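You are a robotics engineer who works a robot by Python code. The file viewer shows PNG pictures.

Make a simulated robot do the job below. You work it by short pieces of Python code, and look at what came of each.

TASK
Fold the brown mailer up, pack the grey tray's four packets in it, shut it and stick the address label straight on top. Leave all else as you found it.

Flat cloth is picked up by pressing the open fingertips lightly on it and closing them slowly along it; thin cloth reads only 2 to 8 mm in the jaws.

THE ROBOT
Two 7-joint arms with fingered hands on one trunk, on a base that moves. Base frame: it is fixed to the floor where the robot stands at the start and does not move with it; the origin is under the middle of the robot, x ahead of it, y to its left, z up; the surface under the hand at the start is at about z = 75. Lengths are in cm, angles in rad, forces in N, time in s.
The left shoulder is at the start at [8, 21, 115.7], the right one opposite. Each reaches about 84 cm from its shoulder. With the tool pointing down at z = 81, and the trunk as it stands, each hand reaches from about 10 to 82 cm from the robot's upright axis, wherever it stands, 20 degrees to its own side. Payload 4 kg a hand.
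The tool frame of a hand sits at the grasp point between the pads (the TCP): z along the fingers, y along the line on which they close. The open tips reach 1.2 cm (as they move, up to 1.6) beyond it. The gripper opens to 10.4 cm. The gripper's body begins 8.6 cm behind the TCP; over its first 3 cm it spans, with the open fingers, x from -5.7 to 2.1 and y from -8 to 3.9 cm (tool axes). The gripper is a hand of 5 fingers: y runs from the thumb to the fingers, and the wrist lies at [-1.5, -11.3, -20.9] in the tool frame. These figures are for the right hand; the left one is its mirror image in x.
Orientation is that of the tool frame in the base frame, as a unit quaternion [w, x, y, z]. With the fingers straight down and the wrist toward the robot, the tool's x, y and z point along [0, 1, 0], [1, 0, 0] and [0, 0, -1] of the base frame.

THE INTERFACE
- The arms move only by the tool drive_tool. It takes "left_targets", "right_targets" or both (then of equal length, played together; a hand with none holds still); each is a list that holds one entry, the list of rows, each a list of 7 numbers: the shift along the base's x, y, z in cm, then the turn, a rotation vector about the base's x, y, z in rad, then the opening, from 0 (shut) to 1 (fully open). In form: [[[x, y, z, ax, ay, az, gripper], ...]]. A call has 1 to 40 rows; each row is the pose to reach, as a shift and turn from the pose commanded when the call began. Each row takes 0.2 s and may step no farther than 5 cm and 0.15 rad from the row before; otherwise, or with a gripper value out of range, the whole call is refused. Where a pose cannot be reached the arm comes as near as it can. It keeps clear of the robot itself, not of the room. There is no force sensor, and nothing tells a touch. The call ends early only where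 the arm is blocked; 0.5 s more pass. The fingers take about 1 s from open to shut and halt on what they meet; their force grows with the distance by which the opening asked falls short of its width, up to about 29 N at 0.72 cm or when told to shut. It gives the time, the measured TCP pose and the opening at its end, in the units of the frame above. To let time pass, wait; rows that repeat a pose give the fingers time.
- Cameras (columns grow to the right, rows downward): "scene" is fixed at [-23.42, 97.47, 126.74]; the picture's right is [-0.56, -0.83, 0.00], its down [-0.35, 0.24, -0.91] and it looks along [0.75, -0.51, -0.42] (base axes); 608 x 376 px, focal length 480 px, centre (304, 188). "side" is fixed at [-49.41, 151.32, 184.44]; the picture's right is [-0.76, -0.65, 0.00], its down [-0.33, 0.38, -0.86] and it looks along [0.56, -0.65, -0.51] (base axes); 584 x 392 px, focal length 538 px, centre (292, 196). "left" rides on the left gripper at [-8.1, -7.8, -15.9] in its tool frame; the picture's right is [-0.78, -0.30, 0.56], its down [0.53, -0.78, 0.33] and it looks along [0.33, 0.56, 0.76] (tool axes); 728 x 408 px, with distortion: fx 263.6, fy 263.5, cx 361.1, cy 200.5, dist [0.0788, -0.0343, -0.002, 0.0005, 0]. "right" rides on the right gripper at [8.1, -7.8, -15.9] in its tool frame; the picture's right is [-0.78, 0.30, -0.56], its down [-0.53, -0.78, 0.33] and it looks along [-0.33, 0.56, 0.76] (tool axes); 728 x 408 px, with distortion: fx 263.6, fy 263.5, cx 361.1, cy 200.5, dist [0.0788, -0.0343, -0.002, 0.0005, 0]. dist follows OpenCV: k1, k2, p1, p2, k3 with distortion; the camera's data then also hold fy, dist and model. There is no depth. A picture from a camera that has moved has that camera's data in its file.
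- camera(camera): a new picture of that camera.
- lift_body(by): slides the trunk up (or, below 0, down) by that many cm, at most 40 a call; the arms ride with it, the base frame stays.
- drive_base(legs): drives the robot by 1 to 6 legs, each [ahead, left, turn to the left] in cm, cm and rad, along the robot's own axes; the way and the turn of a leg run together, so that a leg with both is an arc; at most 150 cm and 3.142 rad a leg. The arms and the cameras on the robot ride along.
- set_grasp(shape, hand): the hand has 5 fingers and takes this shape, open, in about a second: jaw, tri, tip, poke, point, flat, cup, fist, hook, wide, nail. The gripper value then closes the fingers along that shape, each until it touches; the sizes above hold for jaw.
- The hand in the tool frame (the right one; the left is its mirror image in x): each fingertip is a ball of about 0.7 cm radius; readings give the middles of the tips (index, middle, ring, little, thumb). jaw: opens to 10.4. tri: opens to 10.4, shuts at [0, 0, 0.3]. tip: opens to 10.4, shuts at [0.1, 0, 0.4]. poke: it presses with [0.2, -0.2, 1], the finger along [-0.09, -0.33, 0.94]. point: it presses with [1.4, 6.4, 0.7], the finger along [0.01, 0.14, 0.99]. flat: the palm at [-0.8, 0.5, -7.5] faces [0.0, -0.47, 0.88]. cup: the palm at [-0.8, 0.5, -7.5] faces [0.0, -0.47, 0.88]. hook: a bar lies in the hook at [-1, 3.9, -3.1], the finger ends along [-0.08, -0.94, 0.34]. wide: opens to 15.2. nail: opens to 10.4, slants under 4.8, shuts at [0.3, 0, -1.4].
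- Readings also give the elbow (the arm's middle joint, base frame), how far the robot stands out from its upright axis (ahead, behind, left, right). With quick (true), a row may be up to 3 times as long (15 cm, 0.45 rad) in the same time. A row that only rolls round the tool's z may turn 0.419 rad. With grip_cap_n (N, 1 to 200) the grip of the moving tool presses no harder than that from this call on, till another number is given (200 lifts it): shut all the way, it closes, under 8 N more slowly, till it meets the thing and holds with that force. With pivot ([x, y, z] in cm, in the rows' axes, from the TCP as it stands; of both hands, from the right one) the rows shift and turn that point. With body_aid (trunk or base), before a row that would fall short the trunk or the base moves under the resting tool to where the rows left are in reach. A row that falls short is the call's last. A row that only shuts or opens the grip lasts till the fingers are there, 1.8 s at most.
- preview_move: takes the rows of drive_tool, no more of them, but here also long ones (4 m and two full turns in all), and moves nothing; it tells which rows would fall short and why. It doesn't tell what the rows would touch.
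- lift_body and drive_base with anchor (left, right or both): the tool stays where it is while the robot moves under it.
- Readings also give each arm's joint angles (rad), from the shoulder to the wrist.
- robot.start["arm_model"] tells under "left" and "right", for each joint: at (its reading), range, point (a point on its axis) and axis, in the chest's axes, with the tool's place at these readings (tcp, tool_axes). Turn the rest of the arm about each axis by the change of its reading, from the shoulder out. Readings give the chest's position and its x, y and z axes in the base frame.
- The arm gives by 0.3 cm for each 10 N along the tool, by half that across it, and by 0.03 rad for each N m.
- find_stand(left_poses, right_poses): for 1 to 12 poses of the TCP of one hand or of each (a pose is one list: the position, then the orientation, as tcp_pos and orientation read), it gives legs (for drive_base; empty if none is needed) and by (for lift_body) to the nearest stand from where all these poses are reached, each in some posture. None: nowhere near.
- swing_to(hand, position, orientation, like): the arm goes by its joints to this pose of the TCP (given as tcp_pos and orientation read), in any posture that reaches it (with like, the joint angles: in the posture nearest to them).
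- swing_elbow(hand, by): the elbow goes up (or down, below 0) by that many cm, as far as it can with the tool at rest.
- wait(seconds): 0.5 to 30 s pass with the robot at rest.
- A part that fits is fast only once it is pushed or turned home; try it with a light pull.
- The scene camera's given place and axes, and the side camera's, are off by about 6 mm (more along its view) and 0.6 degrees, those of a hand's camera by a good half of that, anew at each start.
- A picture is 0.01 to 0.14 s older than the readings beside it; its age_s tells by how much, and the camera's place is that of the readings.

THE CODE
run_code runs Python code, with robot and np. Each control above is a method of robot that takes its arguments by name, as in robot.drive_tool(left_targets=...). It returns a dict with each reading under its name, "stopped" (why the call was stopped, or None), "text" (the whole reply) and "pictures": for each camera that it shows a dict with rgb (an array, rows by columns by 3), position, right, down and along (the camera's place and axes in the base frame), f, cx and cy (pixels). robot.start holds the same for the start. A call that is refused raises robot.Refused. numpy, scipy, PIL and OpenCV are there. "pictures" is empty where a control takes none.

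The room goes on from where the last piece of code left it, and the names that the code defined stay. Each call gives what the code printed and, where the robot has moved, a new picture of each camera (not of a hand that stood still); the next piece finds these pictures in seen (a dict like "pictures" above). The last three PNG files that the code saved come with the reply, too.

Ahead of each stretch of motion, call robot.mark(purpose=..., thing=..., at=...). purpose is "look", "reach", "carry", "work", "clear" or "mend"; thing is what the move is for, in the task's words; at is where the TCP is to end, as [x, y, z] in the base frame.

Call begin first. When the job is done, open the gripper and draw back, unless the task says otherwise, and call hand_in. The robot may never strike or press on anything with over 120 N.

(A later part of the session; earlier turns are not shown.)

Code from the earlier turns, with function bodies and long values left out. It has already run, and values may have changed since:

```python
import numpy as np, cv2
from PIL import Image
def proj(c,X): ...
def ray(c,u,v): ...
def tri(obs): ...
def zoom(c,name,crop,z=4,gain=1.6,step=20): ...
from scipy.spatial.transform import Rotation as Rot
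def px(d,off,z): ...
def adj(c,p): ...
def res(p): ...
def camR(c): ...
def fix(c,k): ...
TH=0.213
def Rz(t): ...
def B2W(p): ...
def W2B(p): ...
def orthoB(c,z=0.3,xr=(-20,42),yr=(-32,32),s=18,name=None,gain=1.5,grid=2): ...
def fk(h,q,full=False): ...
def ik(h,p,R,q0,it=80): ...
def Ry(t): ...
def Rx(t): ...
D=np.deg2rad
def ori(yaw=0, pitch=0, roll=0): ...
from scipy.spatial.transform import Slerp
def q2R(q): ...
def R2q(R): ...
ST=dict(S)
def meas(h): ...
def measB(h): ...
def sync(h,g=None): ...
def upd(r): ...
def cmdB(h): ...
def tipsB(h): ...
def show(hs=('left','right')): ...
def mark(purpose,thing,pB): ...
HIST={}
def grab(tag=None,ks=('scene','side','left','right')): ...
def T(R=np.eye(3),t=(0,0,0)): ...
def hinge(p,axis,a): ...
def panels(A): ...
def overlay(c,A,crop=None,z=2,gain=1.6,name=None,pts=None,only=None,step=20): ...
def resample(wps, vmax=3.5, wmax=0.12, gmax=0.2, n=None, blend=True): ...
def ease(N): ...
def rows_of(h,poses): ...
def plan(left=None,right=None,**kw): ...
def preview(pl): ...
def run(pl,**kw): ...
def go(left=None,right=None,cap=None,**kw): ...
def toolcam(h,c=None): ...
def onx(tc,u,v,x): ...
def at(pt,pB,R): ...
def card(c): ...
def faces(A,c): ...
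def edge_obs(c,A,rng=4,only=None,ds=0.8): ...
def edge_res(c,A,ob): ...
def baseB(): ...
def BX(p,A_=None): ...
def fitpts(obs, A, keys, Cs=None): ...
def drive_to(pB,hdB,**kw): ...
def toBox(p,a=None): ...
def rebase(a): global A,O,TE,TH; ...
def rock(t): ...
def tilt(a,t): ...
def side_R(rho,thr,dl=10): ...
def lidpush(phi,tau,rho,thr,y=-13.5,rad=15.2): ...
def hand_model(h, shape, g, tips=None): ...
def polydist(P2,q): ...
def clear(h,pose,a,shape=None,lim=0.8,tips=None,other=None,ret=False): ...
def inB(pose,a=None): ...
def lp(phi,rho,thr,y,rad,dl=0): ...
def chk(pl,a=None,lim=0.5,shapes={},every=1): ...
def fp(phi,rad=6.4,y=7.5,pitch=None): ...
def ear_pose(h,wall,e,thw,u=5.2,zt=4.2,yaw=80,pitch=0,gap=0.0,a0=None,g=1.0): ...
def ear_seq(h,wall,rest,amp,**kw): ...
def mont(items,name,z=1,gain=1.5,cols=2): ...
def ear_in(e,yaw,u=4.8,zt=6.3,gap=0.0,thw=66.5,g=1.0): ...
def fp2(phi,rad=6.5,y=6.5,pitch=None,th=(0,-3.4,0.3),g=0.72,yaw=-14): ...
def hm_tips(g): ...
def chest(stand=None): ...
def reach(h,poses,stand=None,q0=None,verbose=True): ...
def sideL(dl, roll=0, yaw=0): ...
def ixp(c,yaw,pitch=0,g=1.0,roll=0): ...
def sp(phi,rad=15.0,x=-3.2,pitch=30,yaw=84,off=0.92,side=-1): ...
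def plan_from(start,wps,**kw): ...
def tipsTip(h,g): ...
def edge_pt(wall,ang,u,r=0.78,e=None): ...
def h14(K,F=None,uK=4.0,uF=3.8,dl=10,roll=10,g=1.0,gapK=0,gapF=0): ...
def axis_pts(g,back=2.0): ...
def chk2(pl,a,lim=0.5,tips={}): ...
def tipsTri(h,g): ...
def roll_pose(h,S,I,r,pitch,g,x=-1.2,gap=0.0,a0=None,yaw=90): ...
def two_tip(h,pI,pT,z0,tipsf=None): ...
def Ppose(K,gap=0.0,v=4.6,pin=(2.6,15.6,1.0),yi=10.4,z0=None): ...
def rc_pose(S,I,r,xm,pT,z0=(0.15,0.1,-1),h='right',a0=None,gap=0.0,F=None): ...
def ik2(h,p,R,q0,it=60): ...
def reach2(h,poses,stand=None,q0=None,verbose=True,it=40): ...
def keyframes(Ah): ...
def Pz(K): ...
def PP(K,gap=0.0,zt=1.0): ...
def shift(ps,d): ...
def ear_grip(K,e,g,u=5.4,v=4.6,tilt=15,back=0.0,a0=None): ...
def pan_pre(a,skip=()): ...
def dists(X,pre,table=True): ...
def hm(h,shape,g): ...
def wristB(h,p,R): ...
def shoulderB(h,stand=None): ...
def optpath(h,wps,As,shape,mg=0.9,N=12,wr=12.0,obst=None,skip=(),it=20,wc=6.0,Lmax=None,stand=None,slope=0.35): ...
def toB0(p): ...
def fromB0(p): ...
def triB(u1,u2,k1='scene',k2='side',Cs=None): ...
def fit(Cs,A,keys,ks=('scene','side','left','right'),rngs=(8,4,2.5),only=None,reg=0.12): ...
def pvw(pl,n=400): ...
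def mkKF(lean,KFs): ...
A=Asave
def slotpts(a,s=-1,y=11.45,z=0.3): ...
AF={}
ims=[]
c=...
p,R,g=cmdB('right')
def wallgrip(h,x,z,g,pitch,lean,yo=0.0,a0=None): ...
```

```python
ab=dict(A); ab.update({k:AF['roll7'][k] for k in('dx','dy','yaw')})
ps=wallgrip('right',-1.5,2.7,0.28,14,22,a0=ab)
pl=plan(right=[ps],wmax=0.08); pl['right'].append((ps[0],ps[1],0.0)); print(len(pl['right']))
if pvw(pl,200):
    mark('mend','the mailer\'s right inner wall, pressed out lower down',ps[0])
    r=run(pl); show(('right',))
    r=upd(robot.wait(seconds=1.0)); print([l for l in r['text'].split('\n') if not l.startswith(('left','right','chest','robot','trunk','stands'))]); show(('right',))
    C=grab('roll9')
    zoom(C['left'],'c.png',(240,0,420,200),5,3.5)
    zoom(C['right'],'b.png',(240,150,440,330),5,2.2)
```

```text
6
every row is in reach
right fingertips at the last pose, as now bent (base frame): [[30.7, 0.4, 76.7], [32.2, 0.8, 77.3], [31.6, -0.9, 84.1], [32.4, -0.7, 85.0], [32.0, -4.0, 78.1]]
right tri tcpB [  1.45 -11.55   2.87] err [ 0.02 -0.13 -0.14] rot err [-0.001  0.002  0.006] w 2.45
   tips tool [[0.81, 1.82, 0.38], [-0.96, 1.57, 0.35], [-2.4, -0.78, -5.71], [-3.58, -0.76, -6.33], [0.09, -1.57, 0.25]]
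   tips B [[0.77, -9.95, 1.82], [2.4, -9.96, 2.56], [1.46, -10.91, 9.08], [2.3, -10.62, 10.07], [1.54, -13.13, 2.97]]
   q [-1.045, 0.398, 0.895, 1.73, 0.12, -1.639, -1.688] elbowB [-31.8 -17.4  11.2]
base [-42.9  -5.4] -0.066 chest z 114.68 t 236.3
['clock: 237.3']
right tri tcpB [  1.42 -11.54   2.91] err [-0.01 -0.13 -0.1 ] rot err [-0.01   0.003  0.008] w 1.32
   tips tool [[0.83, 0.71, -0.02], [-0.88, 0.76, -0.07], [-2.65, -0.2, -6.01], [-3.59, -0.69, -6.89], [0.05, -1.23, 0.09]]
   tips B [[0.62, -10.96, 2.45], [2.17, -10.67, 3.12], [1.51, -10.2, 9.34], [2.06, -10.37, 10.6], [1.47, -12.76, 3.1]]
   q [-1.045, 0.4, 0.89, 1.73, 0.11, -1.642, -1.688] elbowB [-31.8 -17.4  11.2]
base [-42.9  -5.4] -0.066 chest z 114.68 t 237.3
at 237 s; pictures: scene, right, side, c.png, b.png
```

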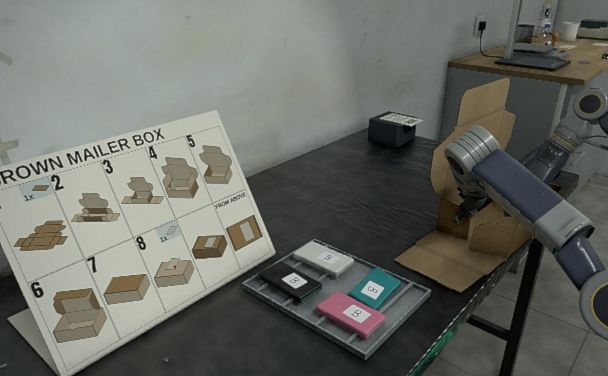

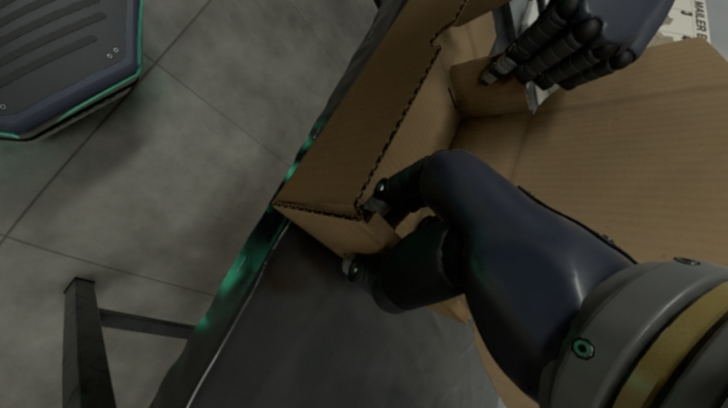

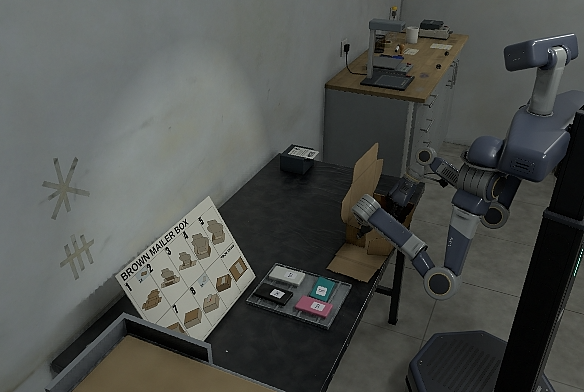

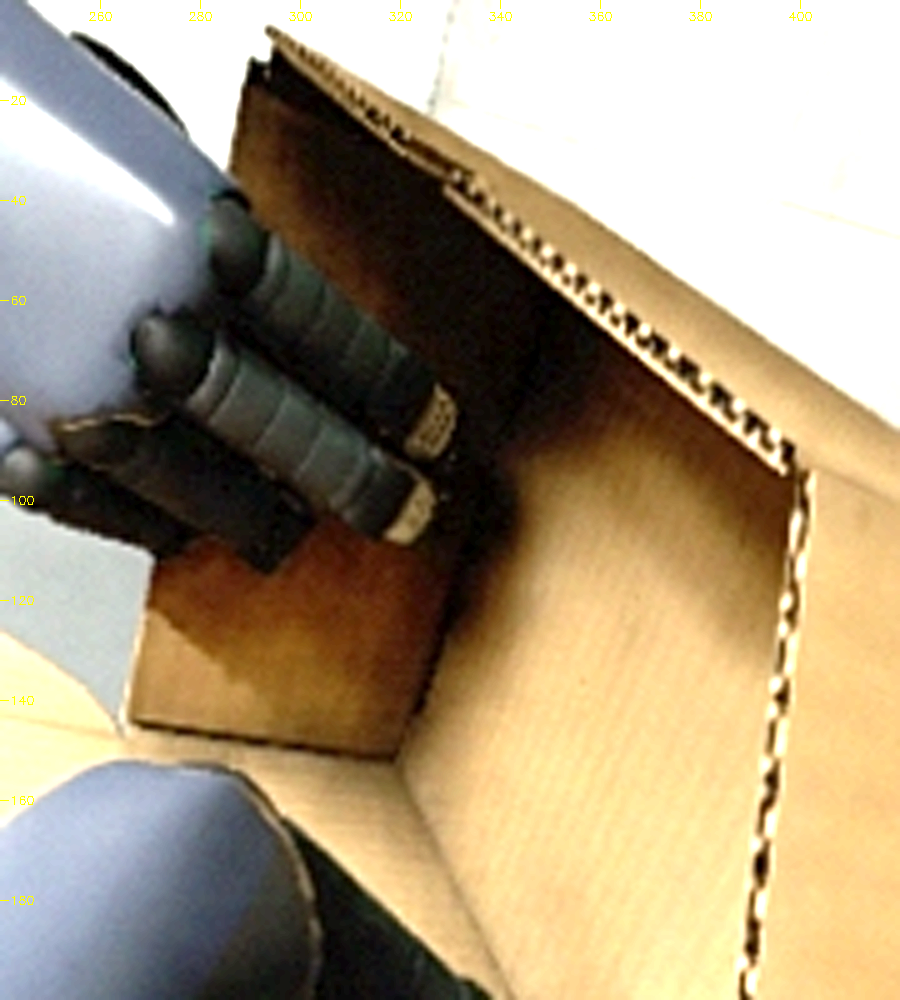

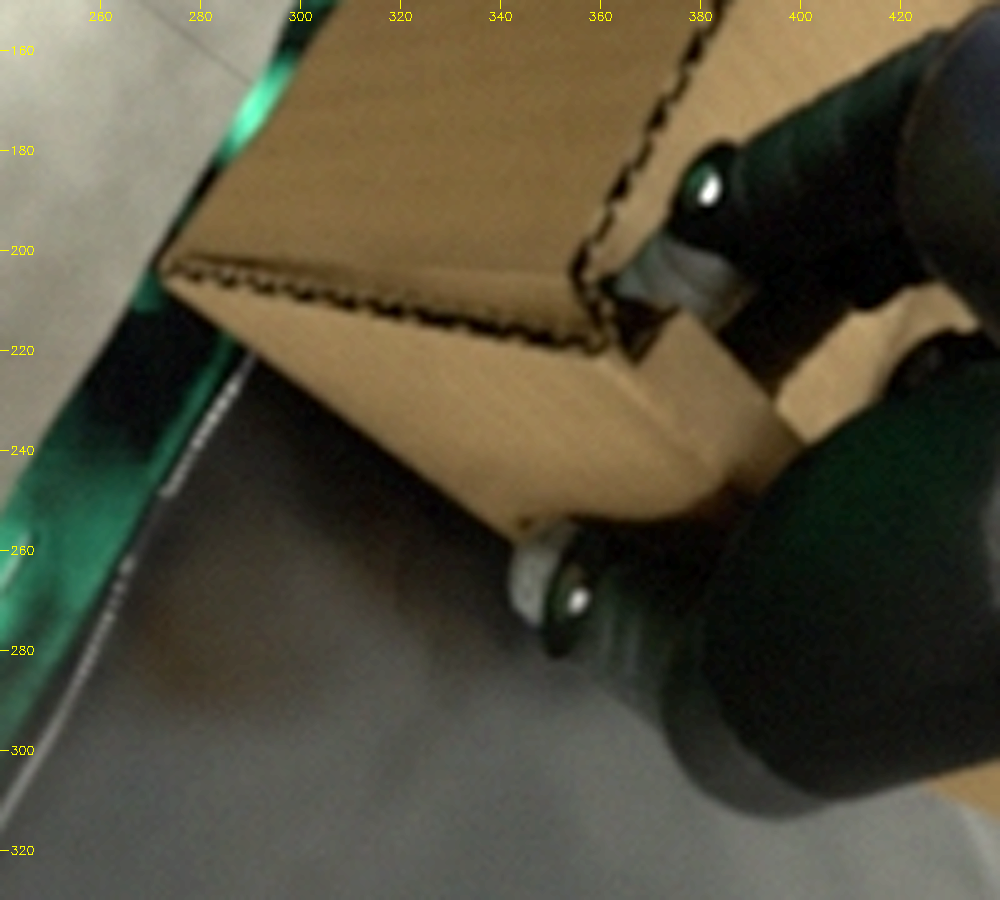

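```python
def extra(r): return [l for l in r['text'].split('\n') if not l.startswith(('left','right','chest','robot','trunk','stands','clock'))]
p,R,g=cmdB('right'); R2=Rz(D(A['yaw']))@Rx(D(-3))@Rz(-D(A['yaw']))@R
print(np.round(R[:,1],2),np.round(R2[:,1],2))
mark('work','the mailer\'s right wall, its top pressed down into the slots',p+[0,0,-0.9])
pl={'right':[(p+[0,0,-0.45],Slerp([0,1],Rot.from_matrix([R,R2]))(0.5).as_matrix(),0.0),(p+[0,0,-0.9],R2,0.0),(p+[0,0,-0.9],R2,0.0)]}
r=run(pl); print(extra(r)); show(('right',))
C=grab('roll10')
mont([(HIST[k]['left'],(255,0,355,170)) for k in('roll7','roll9','roll10')],'a.png',z=5,gain=3.5,cols=3)
mont([(HIST[k]['right'],(330,180,410,260)) for k in('roll9','roll10')],'b.png',z=8,gain=2.2,cols=2)
```

```text
[-0.04  0.97 -0.22] [-0.04  0.96 -0.27]
[]
right tri tcpB [  1.44 -11.31   2.72] err [0.01 0.1  0.61] rot err [ 0.005 -0.008 -0.001] w 1.38
   tips tool [[0.69, 0.68, -0.01], [-0.95, 0.85, -0.01], [-2.57, -0.19, -6.18], [-3.68, -0.55, -7.11], [-0.01, -1.18, 0.12]]
   tips B [[0.78, -10.76, 2.28], [2.27, -10.36, 2.86], [1.29, -9.69, 9.21], [1.94, -9.66, 10.56], [1.54, -12.48, 2.94]]
   q [-1.065, 0.387, 0.869, 1.73, 0.072, -1.613, -1.667] elbowB [-32.2 -17.5  11.4]
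base [-42.9  -5.4] -0.066 chest z 114.71 t 238.2
at 238 s; pictures: scene, side, a.png, b.png
```

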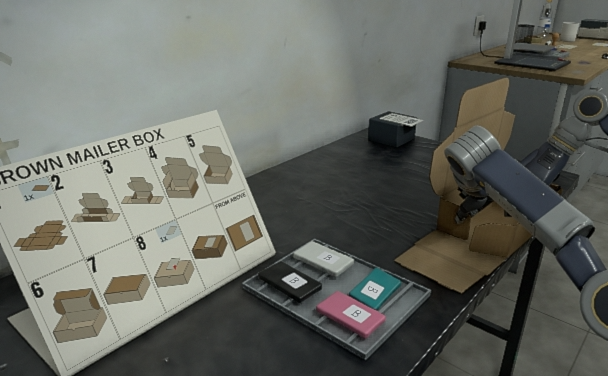

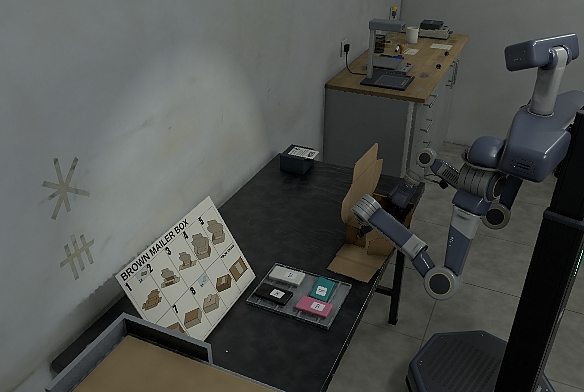

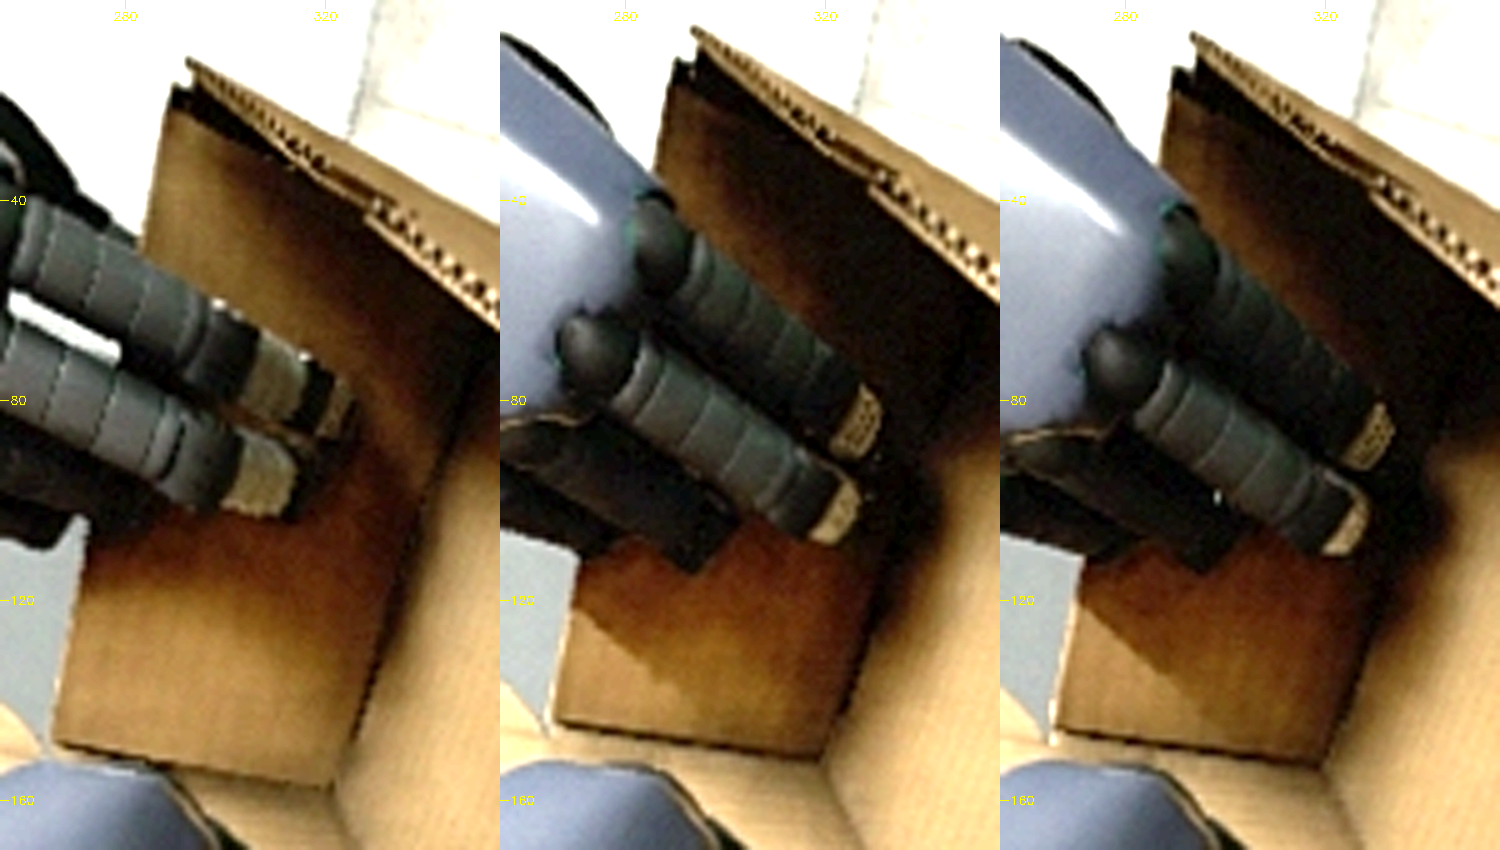

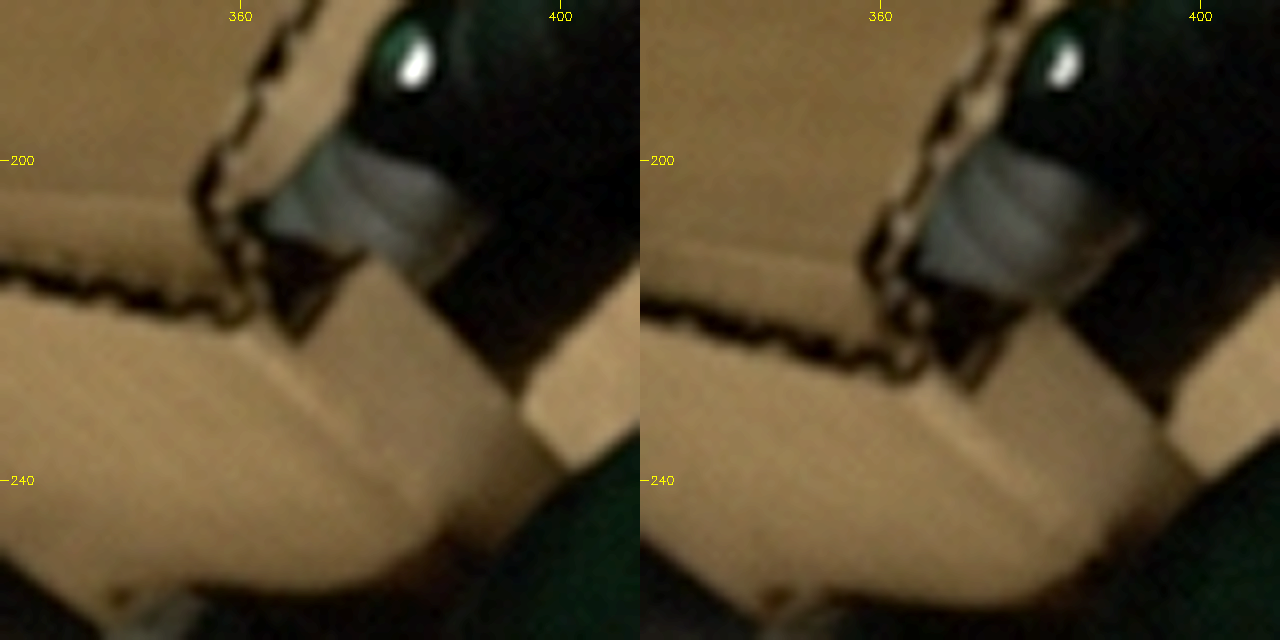

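```python
AF['roll10']=fit(C,dict(A,IR=180,dy=0.1),['dx','dy','yaw','K','lid'],ks=('scene','side')); AF['roll9']=fit(HIST['roll9'],dict(A,IR=180,dy=0.1),['dx','dy','yaw','K','lid'],ks=('scene','side'))
def onplane(c,u,a,ax,val):
    d=Rz(-D(a['yaw'])-TH)@ray(c,*u); o=toBox(W2B(c['position']),a); return o+d*(val-o[ax])/d[ax]
E={'roll5b':[(342.5,221.5),(344.3,211.8)],'roll6':[(344.3,212.5),(348.5,203)],'roll7':[(345.2,211.5),(350.3,201.3)],'roll8':[(333,226),(338.8,216)],'roll9':[(367.3,222.8),(376,211.5)],'roll10':[(371.3,228.8),(378.5,218.2)]}
for k,(u1,u2) in E.items():
    a_=AF.get(k,AF['roll7']); c=HIST[k]['right']; p1=onplane(c,u1,a_,0,-7.35); p2=onplane(c,u2,a_,0,-7.35); d=p2-p1
    print(k,np.round(p1,2),np.round(p2,2),'len %.2f tilt %.0f'%(np.hypot(d[1],d[2]),np.degrees(np.arctan2(d[2],d[1]))))
c=C['left']
for u in [(325.5,144),(331,128)]:
    print(np.round(onplane(c,u,AF['roll10'],2,0.3),2))
mont([(HIST[k]['left'],(305,105,345,165)) for k in('roll7','roll9','roll10')],'a.png',z=12,gain=5,cols=3)
```

```text
{'dx': 1.36, 'dy': 0.17, 'yaw': 7.05, 'K': 87.59, 'lid': 4.09} {'scene': (189, 0.32), 'side': (230, 0.24)}
{'dx': 1.34, 'dy': 0.08, 'yaw': 6.74, 'K': 87.64, 'lid': 3.97} {'scene': (194, 0.31), 'side': (231, 0.24)}
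roll5b [ -7.35 -12.22   8.47] [ -7.35 -11.66   8.4 ] len 0.56 tilt -7
roll6 [ -7.35 -12.41   8.32] [ -7.35 -11.87   8.42] len 0.56 tilt 10
roll7 [ -7.35 -12.3    8.48] [ -7.35 -11.72   8.62] len 0.60 tilt 14
roll8 [ -7.35 -12.45   8.45] [ -7.35 -11.92   8.65] len 0.56 tilt 21
roll9 [ -7.35 -12.21   8.58] [ -7.35 -11.61   8.73] len 0.62 tilt 15
roll10 [ -7.35 -12.04   8.35] [ -7.35 -11.48   8.44] len 0.56 tilt 9
[  5.59 -11.6    0.3 ]
[  2.99 -11.52   0.3 ]
at 238 s; pictures: a.png
```

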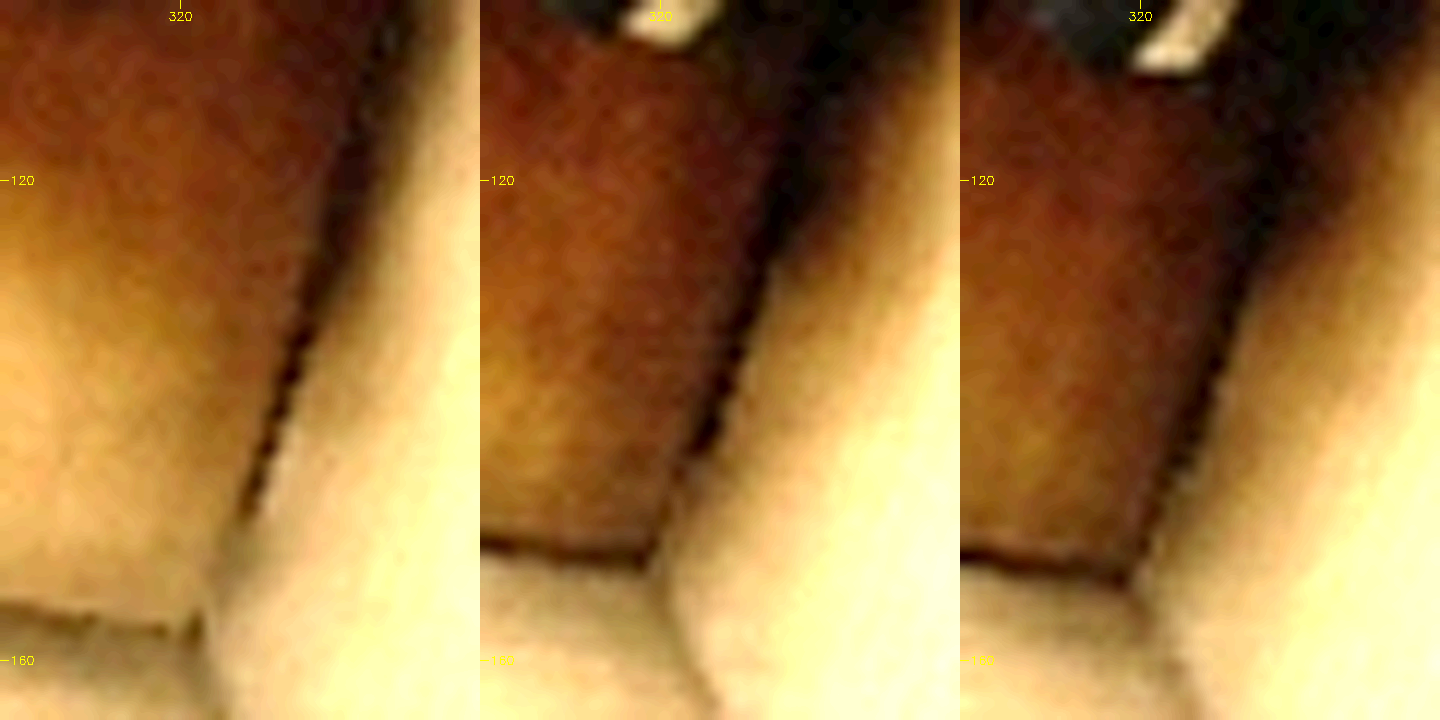

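```python
CP=np.array([8.1,-7.8,-15.9]); cr=np.array([-0.78,0.30,-0.56]); cd=np.array([-0.53,-0.78,0.33]); ca=np.array([-0.33,0.56,0.76])
cT=dict(C['right']); cT.update(position=CP,right=cr,down=cd,along=ca)
def toolpt(u,x): d=ray(cT,*u); return CP+d*(x-CP[0])/d[0]
print('ring DIP (free)',[np.round(toolpt((422.5,224.5),x),2) for x in(-1.7,-2.0)])
print('index DIP/PIP roll8',np.round(toolpt((364,200),1.5),2),np.round(toolpt((385.5,178.5),1.7),2),'thumb',np.round(toolpt((349,289),0.75),2))
mont([(HIST[k]['right'],(380,180,470,270)) for k in('roll8','roll7','roll10','roll3')],'b.png',z=7,gain=4,cols=2)
mont([(HIST[k]['left'],(200,0,340,130)) for k in('roll8','roll10','roll4','ear_up')],'a.png',z=5,gain=3,cols=2)
mont([(HIST[k]['right'],cp) for k,cp in(('roll10',(460,0,660,130)),('roll5',(400,0,600,130)),('roll4',(290,20,490,150)),('ear_up',(170,20,370,150)))],'c.png',z=4,gain=3,cols=2)
```

```text
ring DIP (free) [array([-1.7 ,  2.  , -4.33]), array([-2.  ,  2.3 , -3.97])]
index DIP/PIP roll8 [ 1.5   3.24 -1.17] [ 1.7   3.87 -3.73] thumb [ 0.75 -3.34 -1.93]
at 238 s; pictures: b.png, a.png, c.png
```

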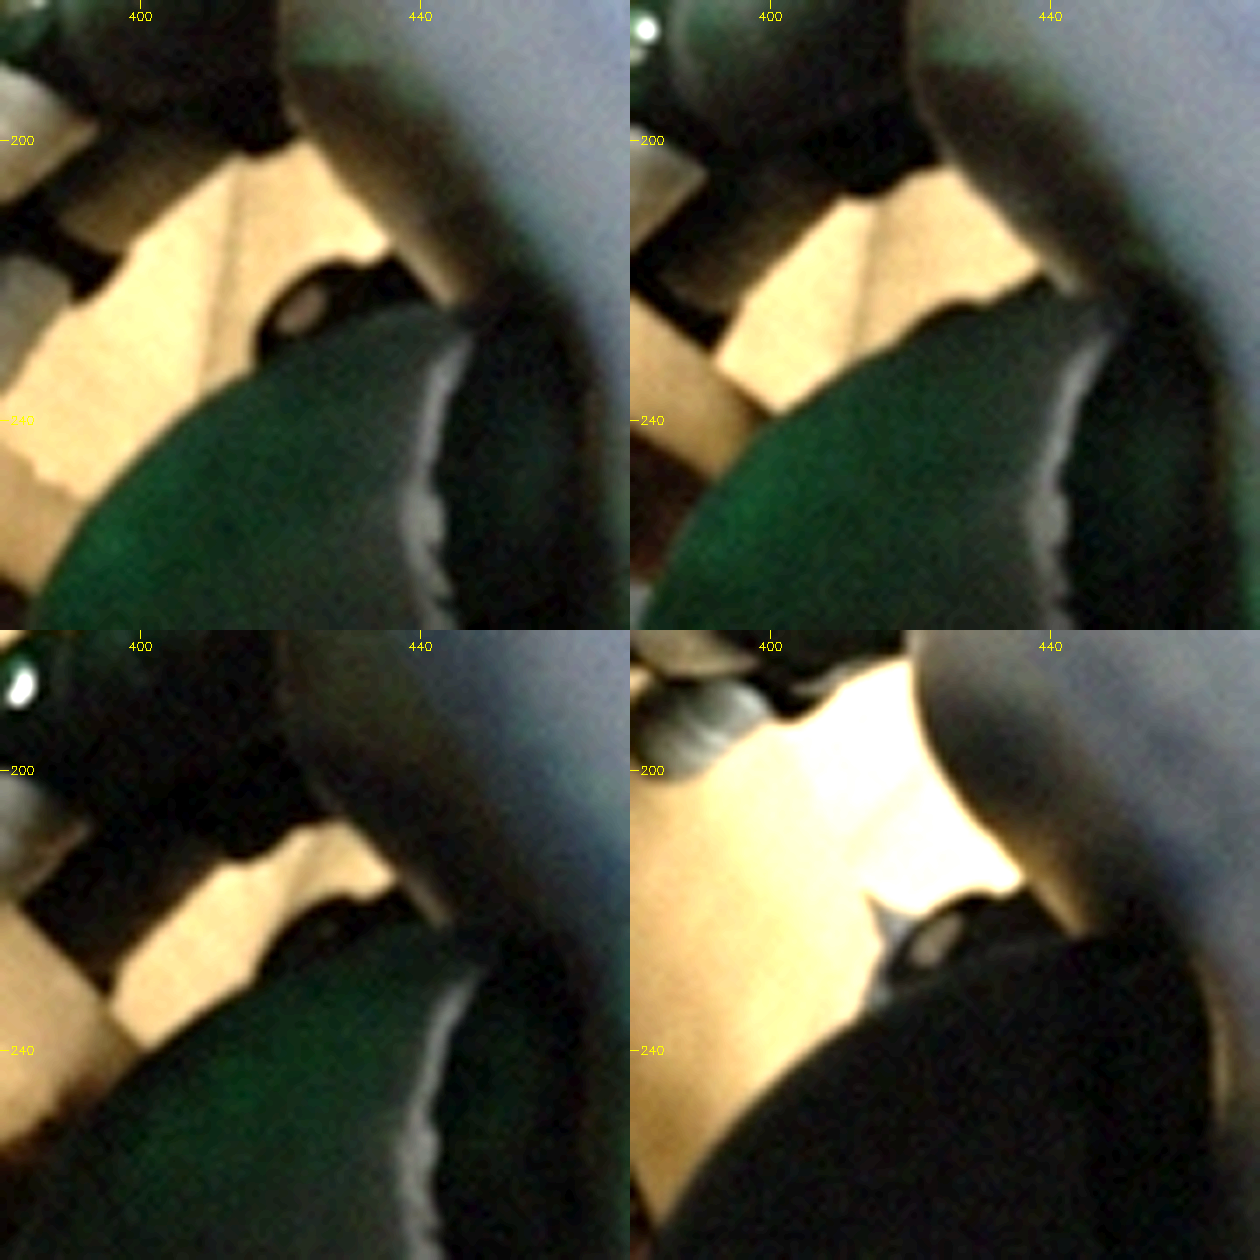

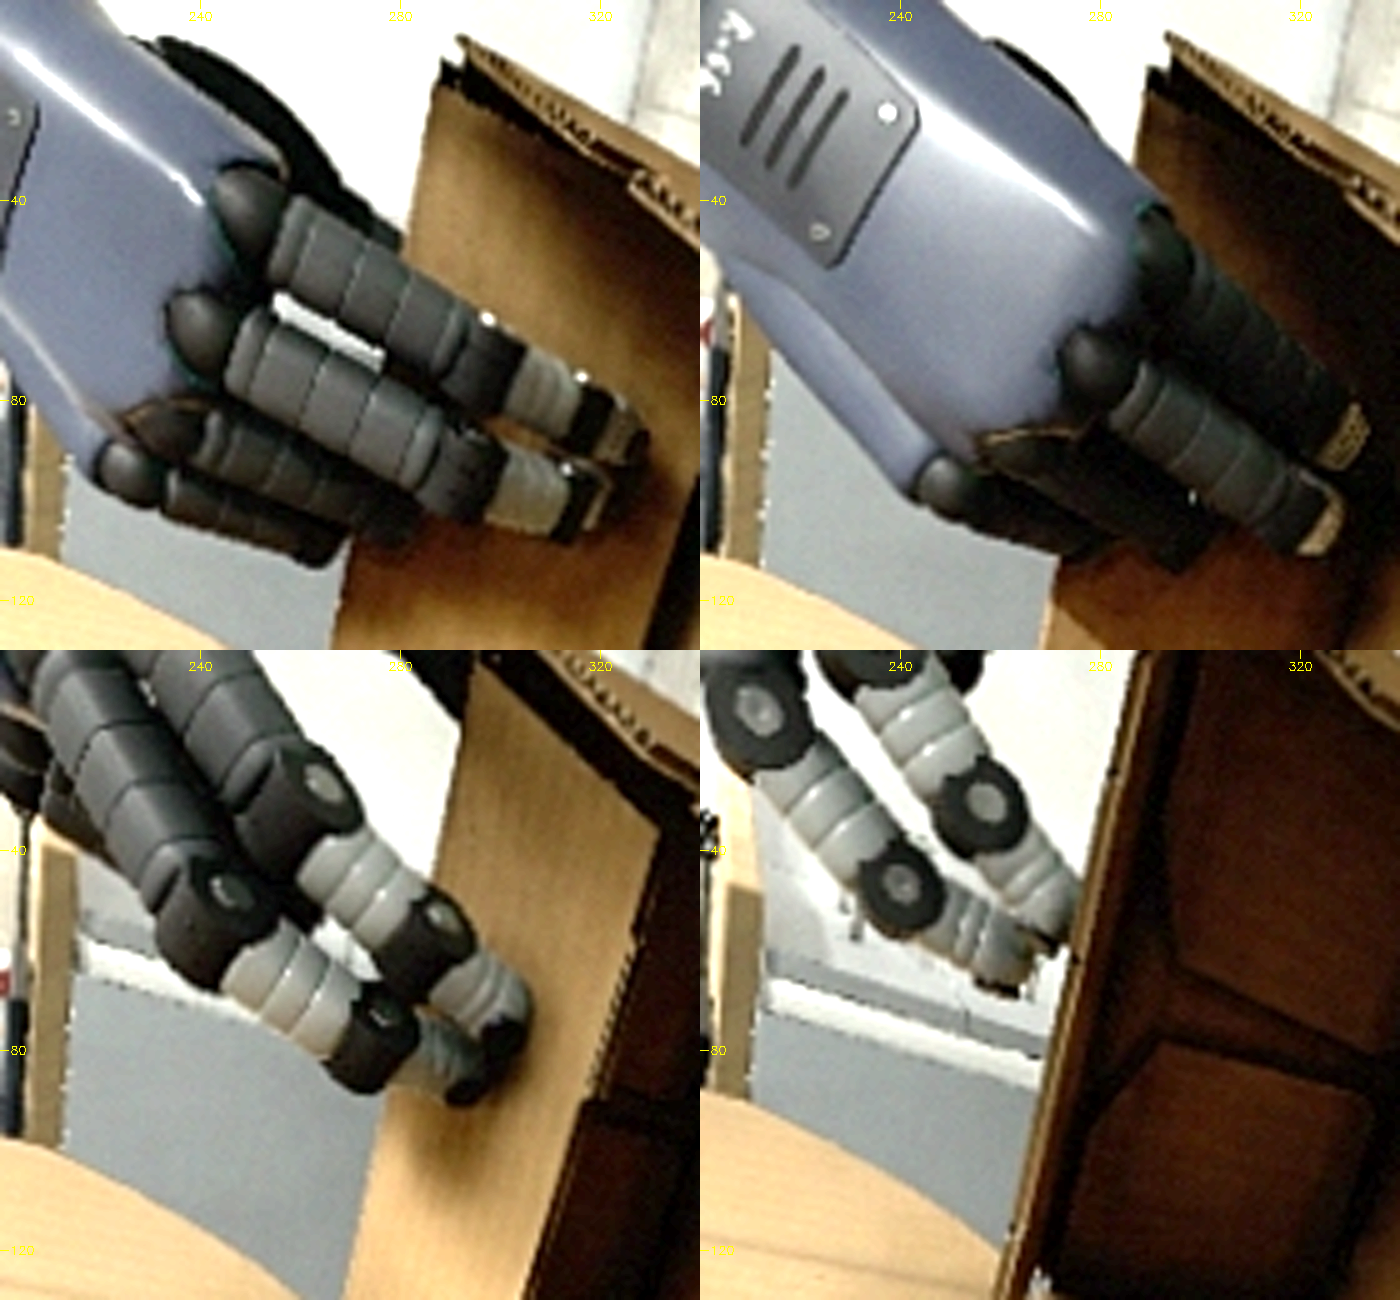

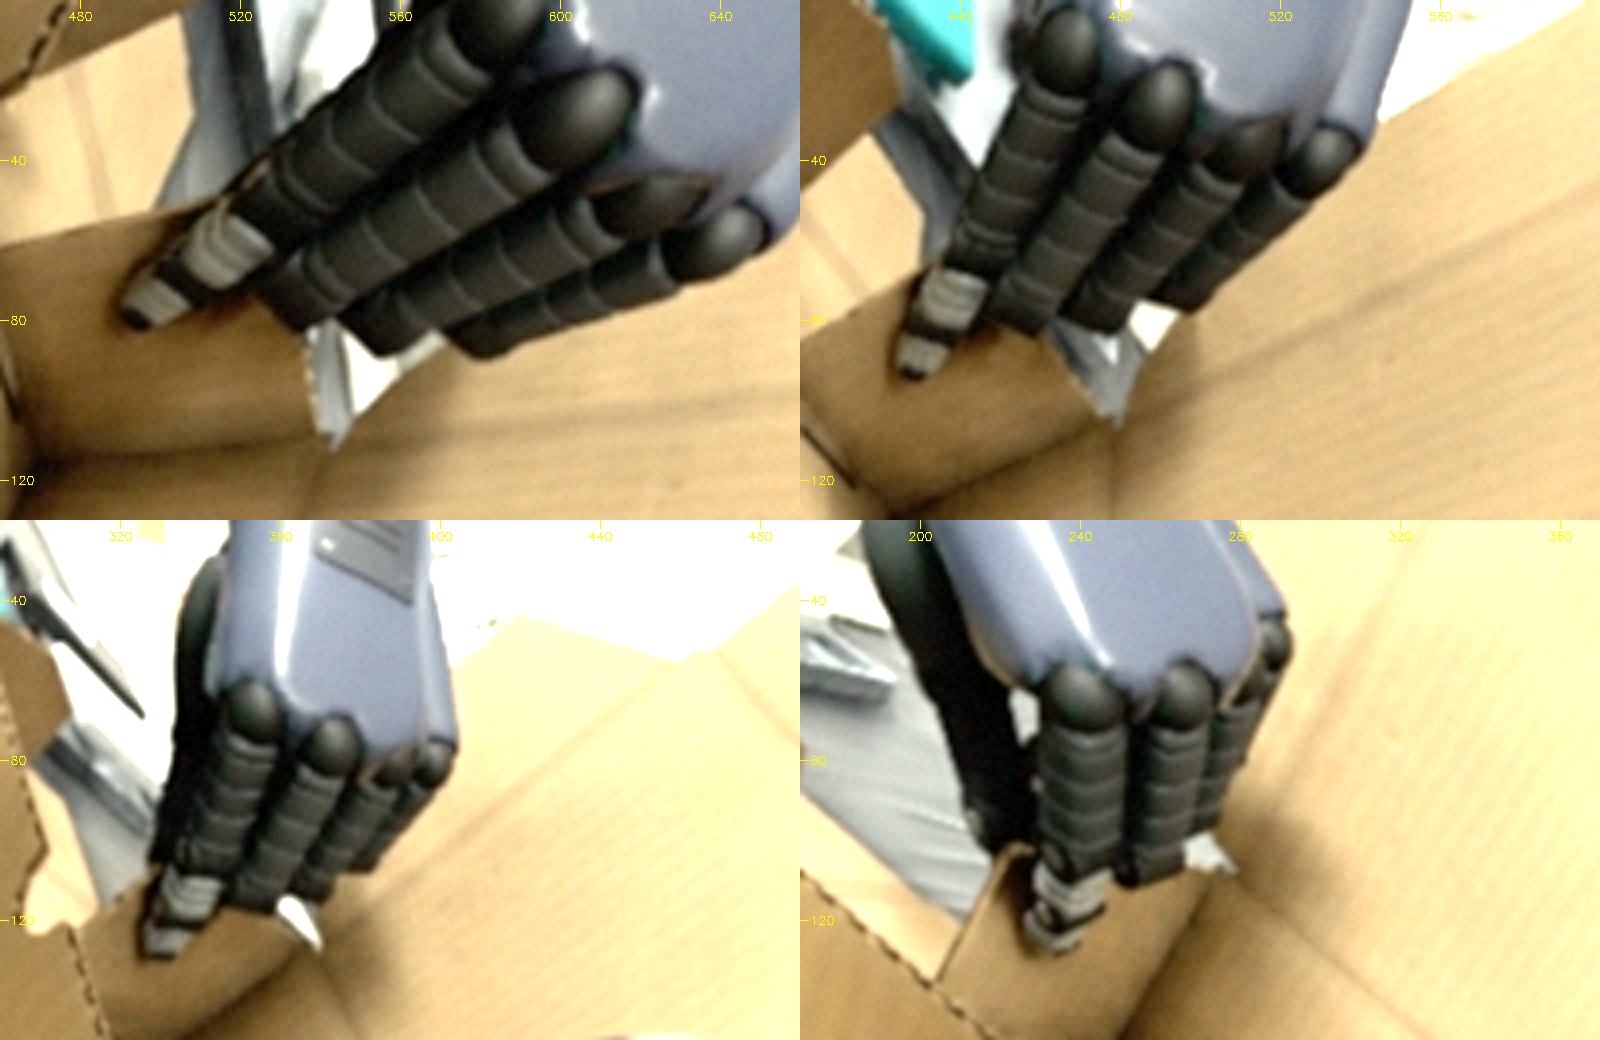

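```python
p,R,g=cmdB('right')
mark('work','the mailer\'s right wall, its top pressed down into the slots',p+[0,0,-1.0])
pl={'right':[(p+[0,0,-0.35],R,0.0),(p+[0,0,-0.7],R,0.0),(p+[0,0,-1.0],R,0.0)]}
r=run(pl); print(extra(r)); show(('right',))
C=grab('roll11')
mont([(HIST[k]['left'],(255,0,355,170)) for k in('roll9','roll10','roll11')],'a.png',z=5,gain=3.5,cols=3)
mont([(HIST[k]['right'],(340,190,420,270)) for k in('roll10','roll11')],'b.png',z=10,gain=2.2,cols=2)
```

```text
[]
right tri tcpB [  1.35 -11.3    2.41] err [-0.08  0.12  1.3 ] rot err [ 0.01  -0.015 -0.003] w 1.46
   tips tool [[0.73, 0.5, -0.09], [-1.01, 0.72, -0.15], [-2.54, -0.13, -6.3], [-3.68, -0.55, -7.11], [-0.06, -1.3, 0.07]]
   tips B [[0.63, -10.9, 2.07], [2.19, -10.43, 2.74], [1.08, -9.62, 8.99], [1.8, -9.69, 10.26], [1.48, -12.56, 2.72]]
   q [-1.068, 0.379, 0.869, 1.724, 0.082, -1.592, -1.663] elbowB [-32.1 -18.   11.5]
base [-42.9  -5.4] -0.066 chest z 114.81 t 239.2
at 239 s; pictures: scene, side, a.png, b.png
```

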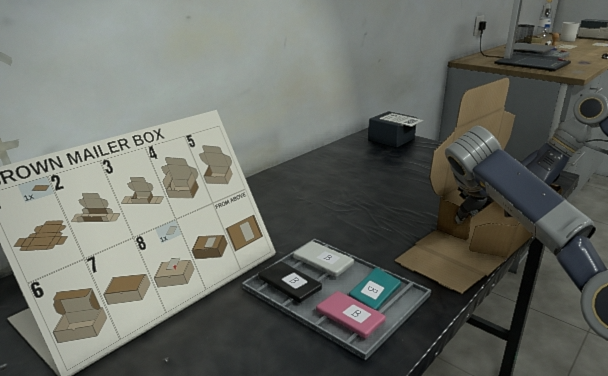

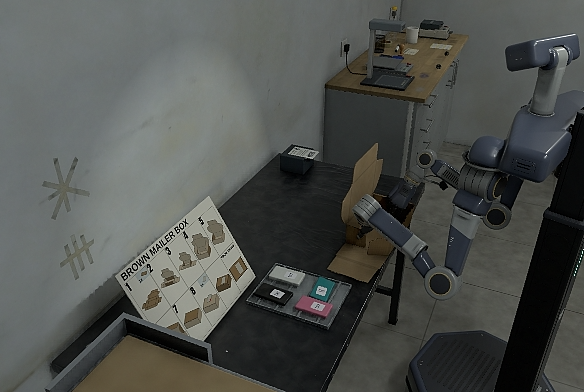

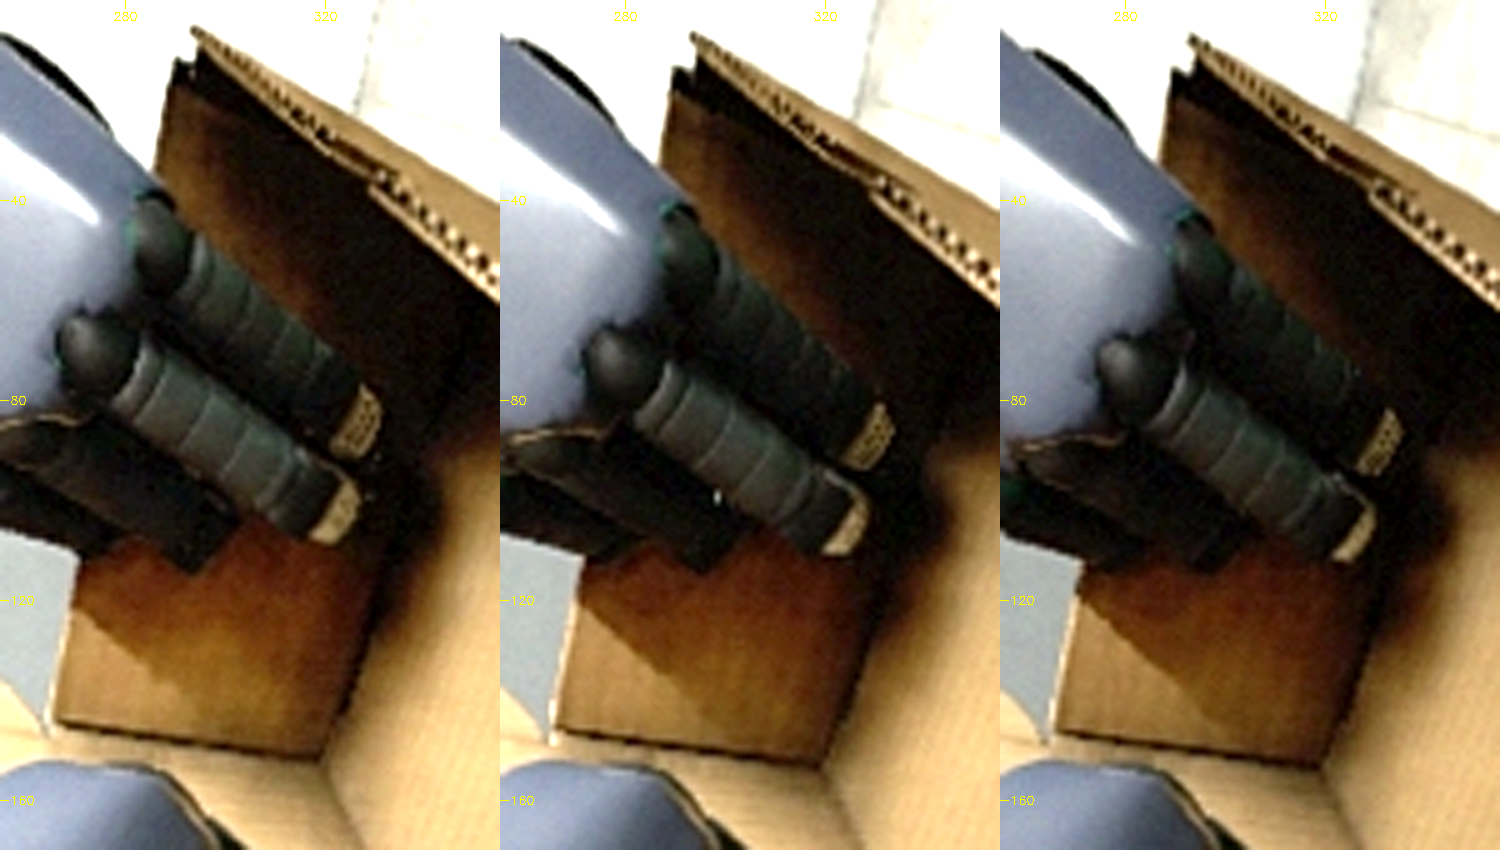

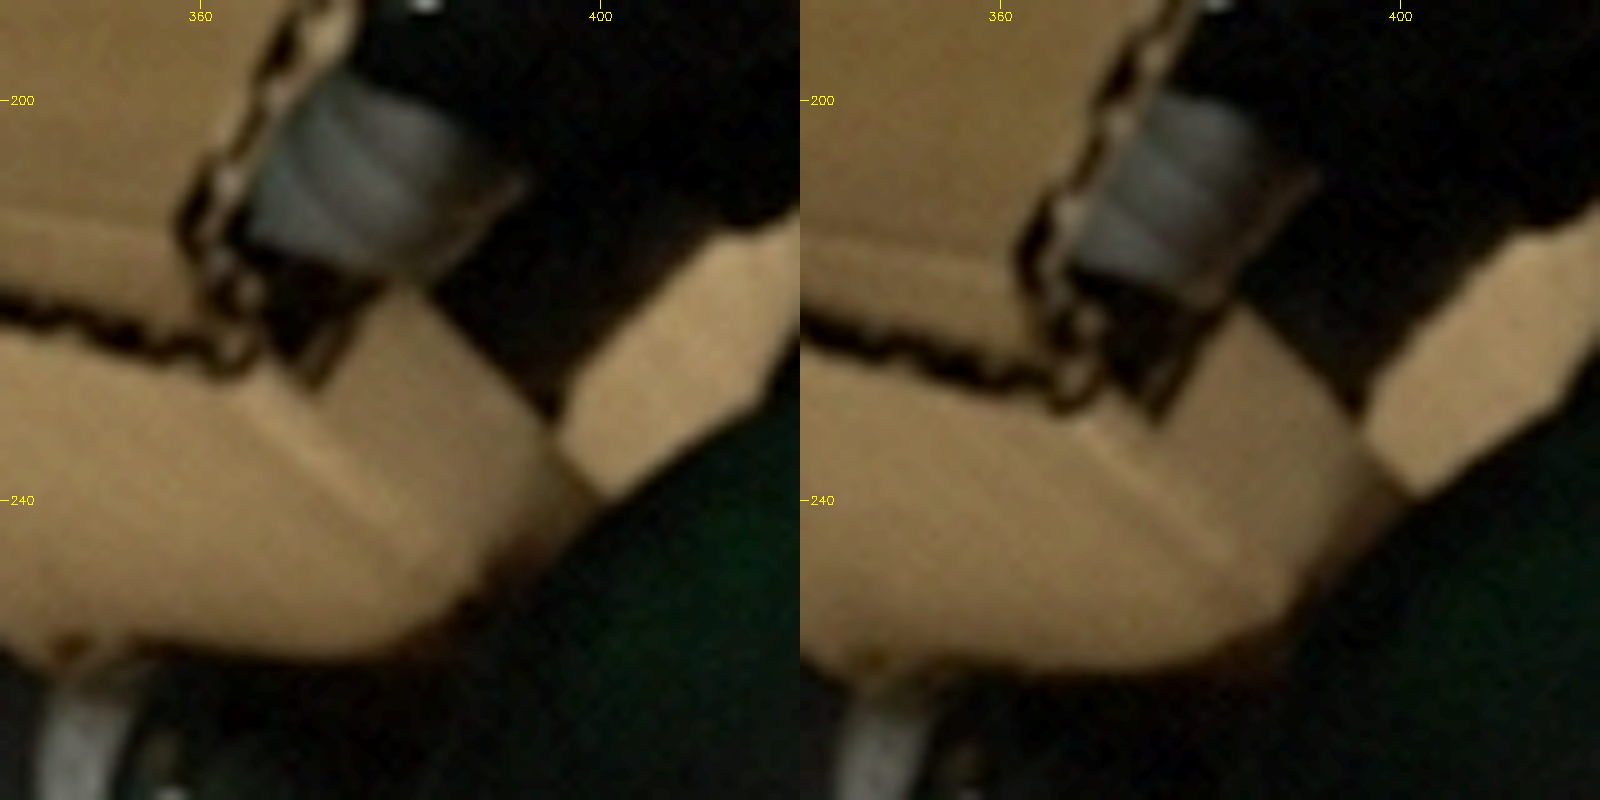

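```python
ims=[]
for k,cp in(('roll5b',(330,200,362,232)),('roll7',(333,190,365,222)),('roll8',(320,204,352,236)),('roll9',(356,200,388,232)),('roll10',(359,206,391,238)),('roll11',(362,209,394,241))):
    ims.append(zoom(HIST[k]['right'],None,cp,16,2.6,5))
Image.fromarray(np.vstack([np.hstack(ims[:3]),np.hstack(ims[3:])])).save('a.png')
ims=[zoom(HIST[k]['left'],None,(258,105,278,155),14,1.7,10) for k in('roll5b','roll7','roll9','roll10','roll11')]
Image.fromarray(np.hstack(ims)).save('b.png')
```

```text
at 239 s; pictures: a.png, b.png
```

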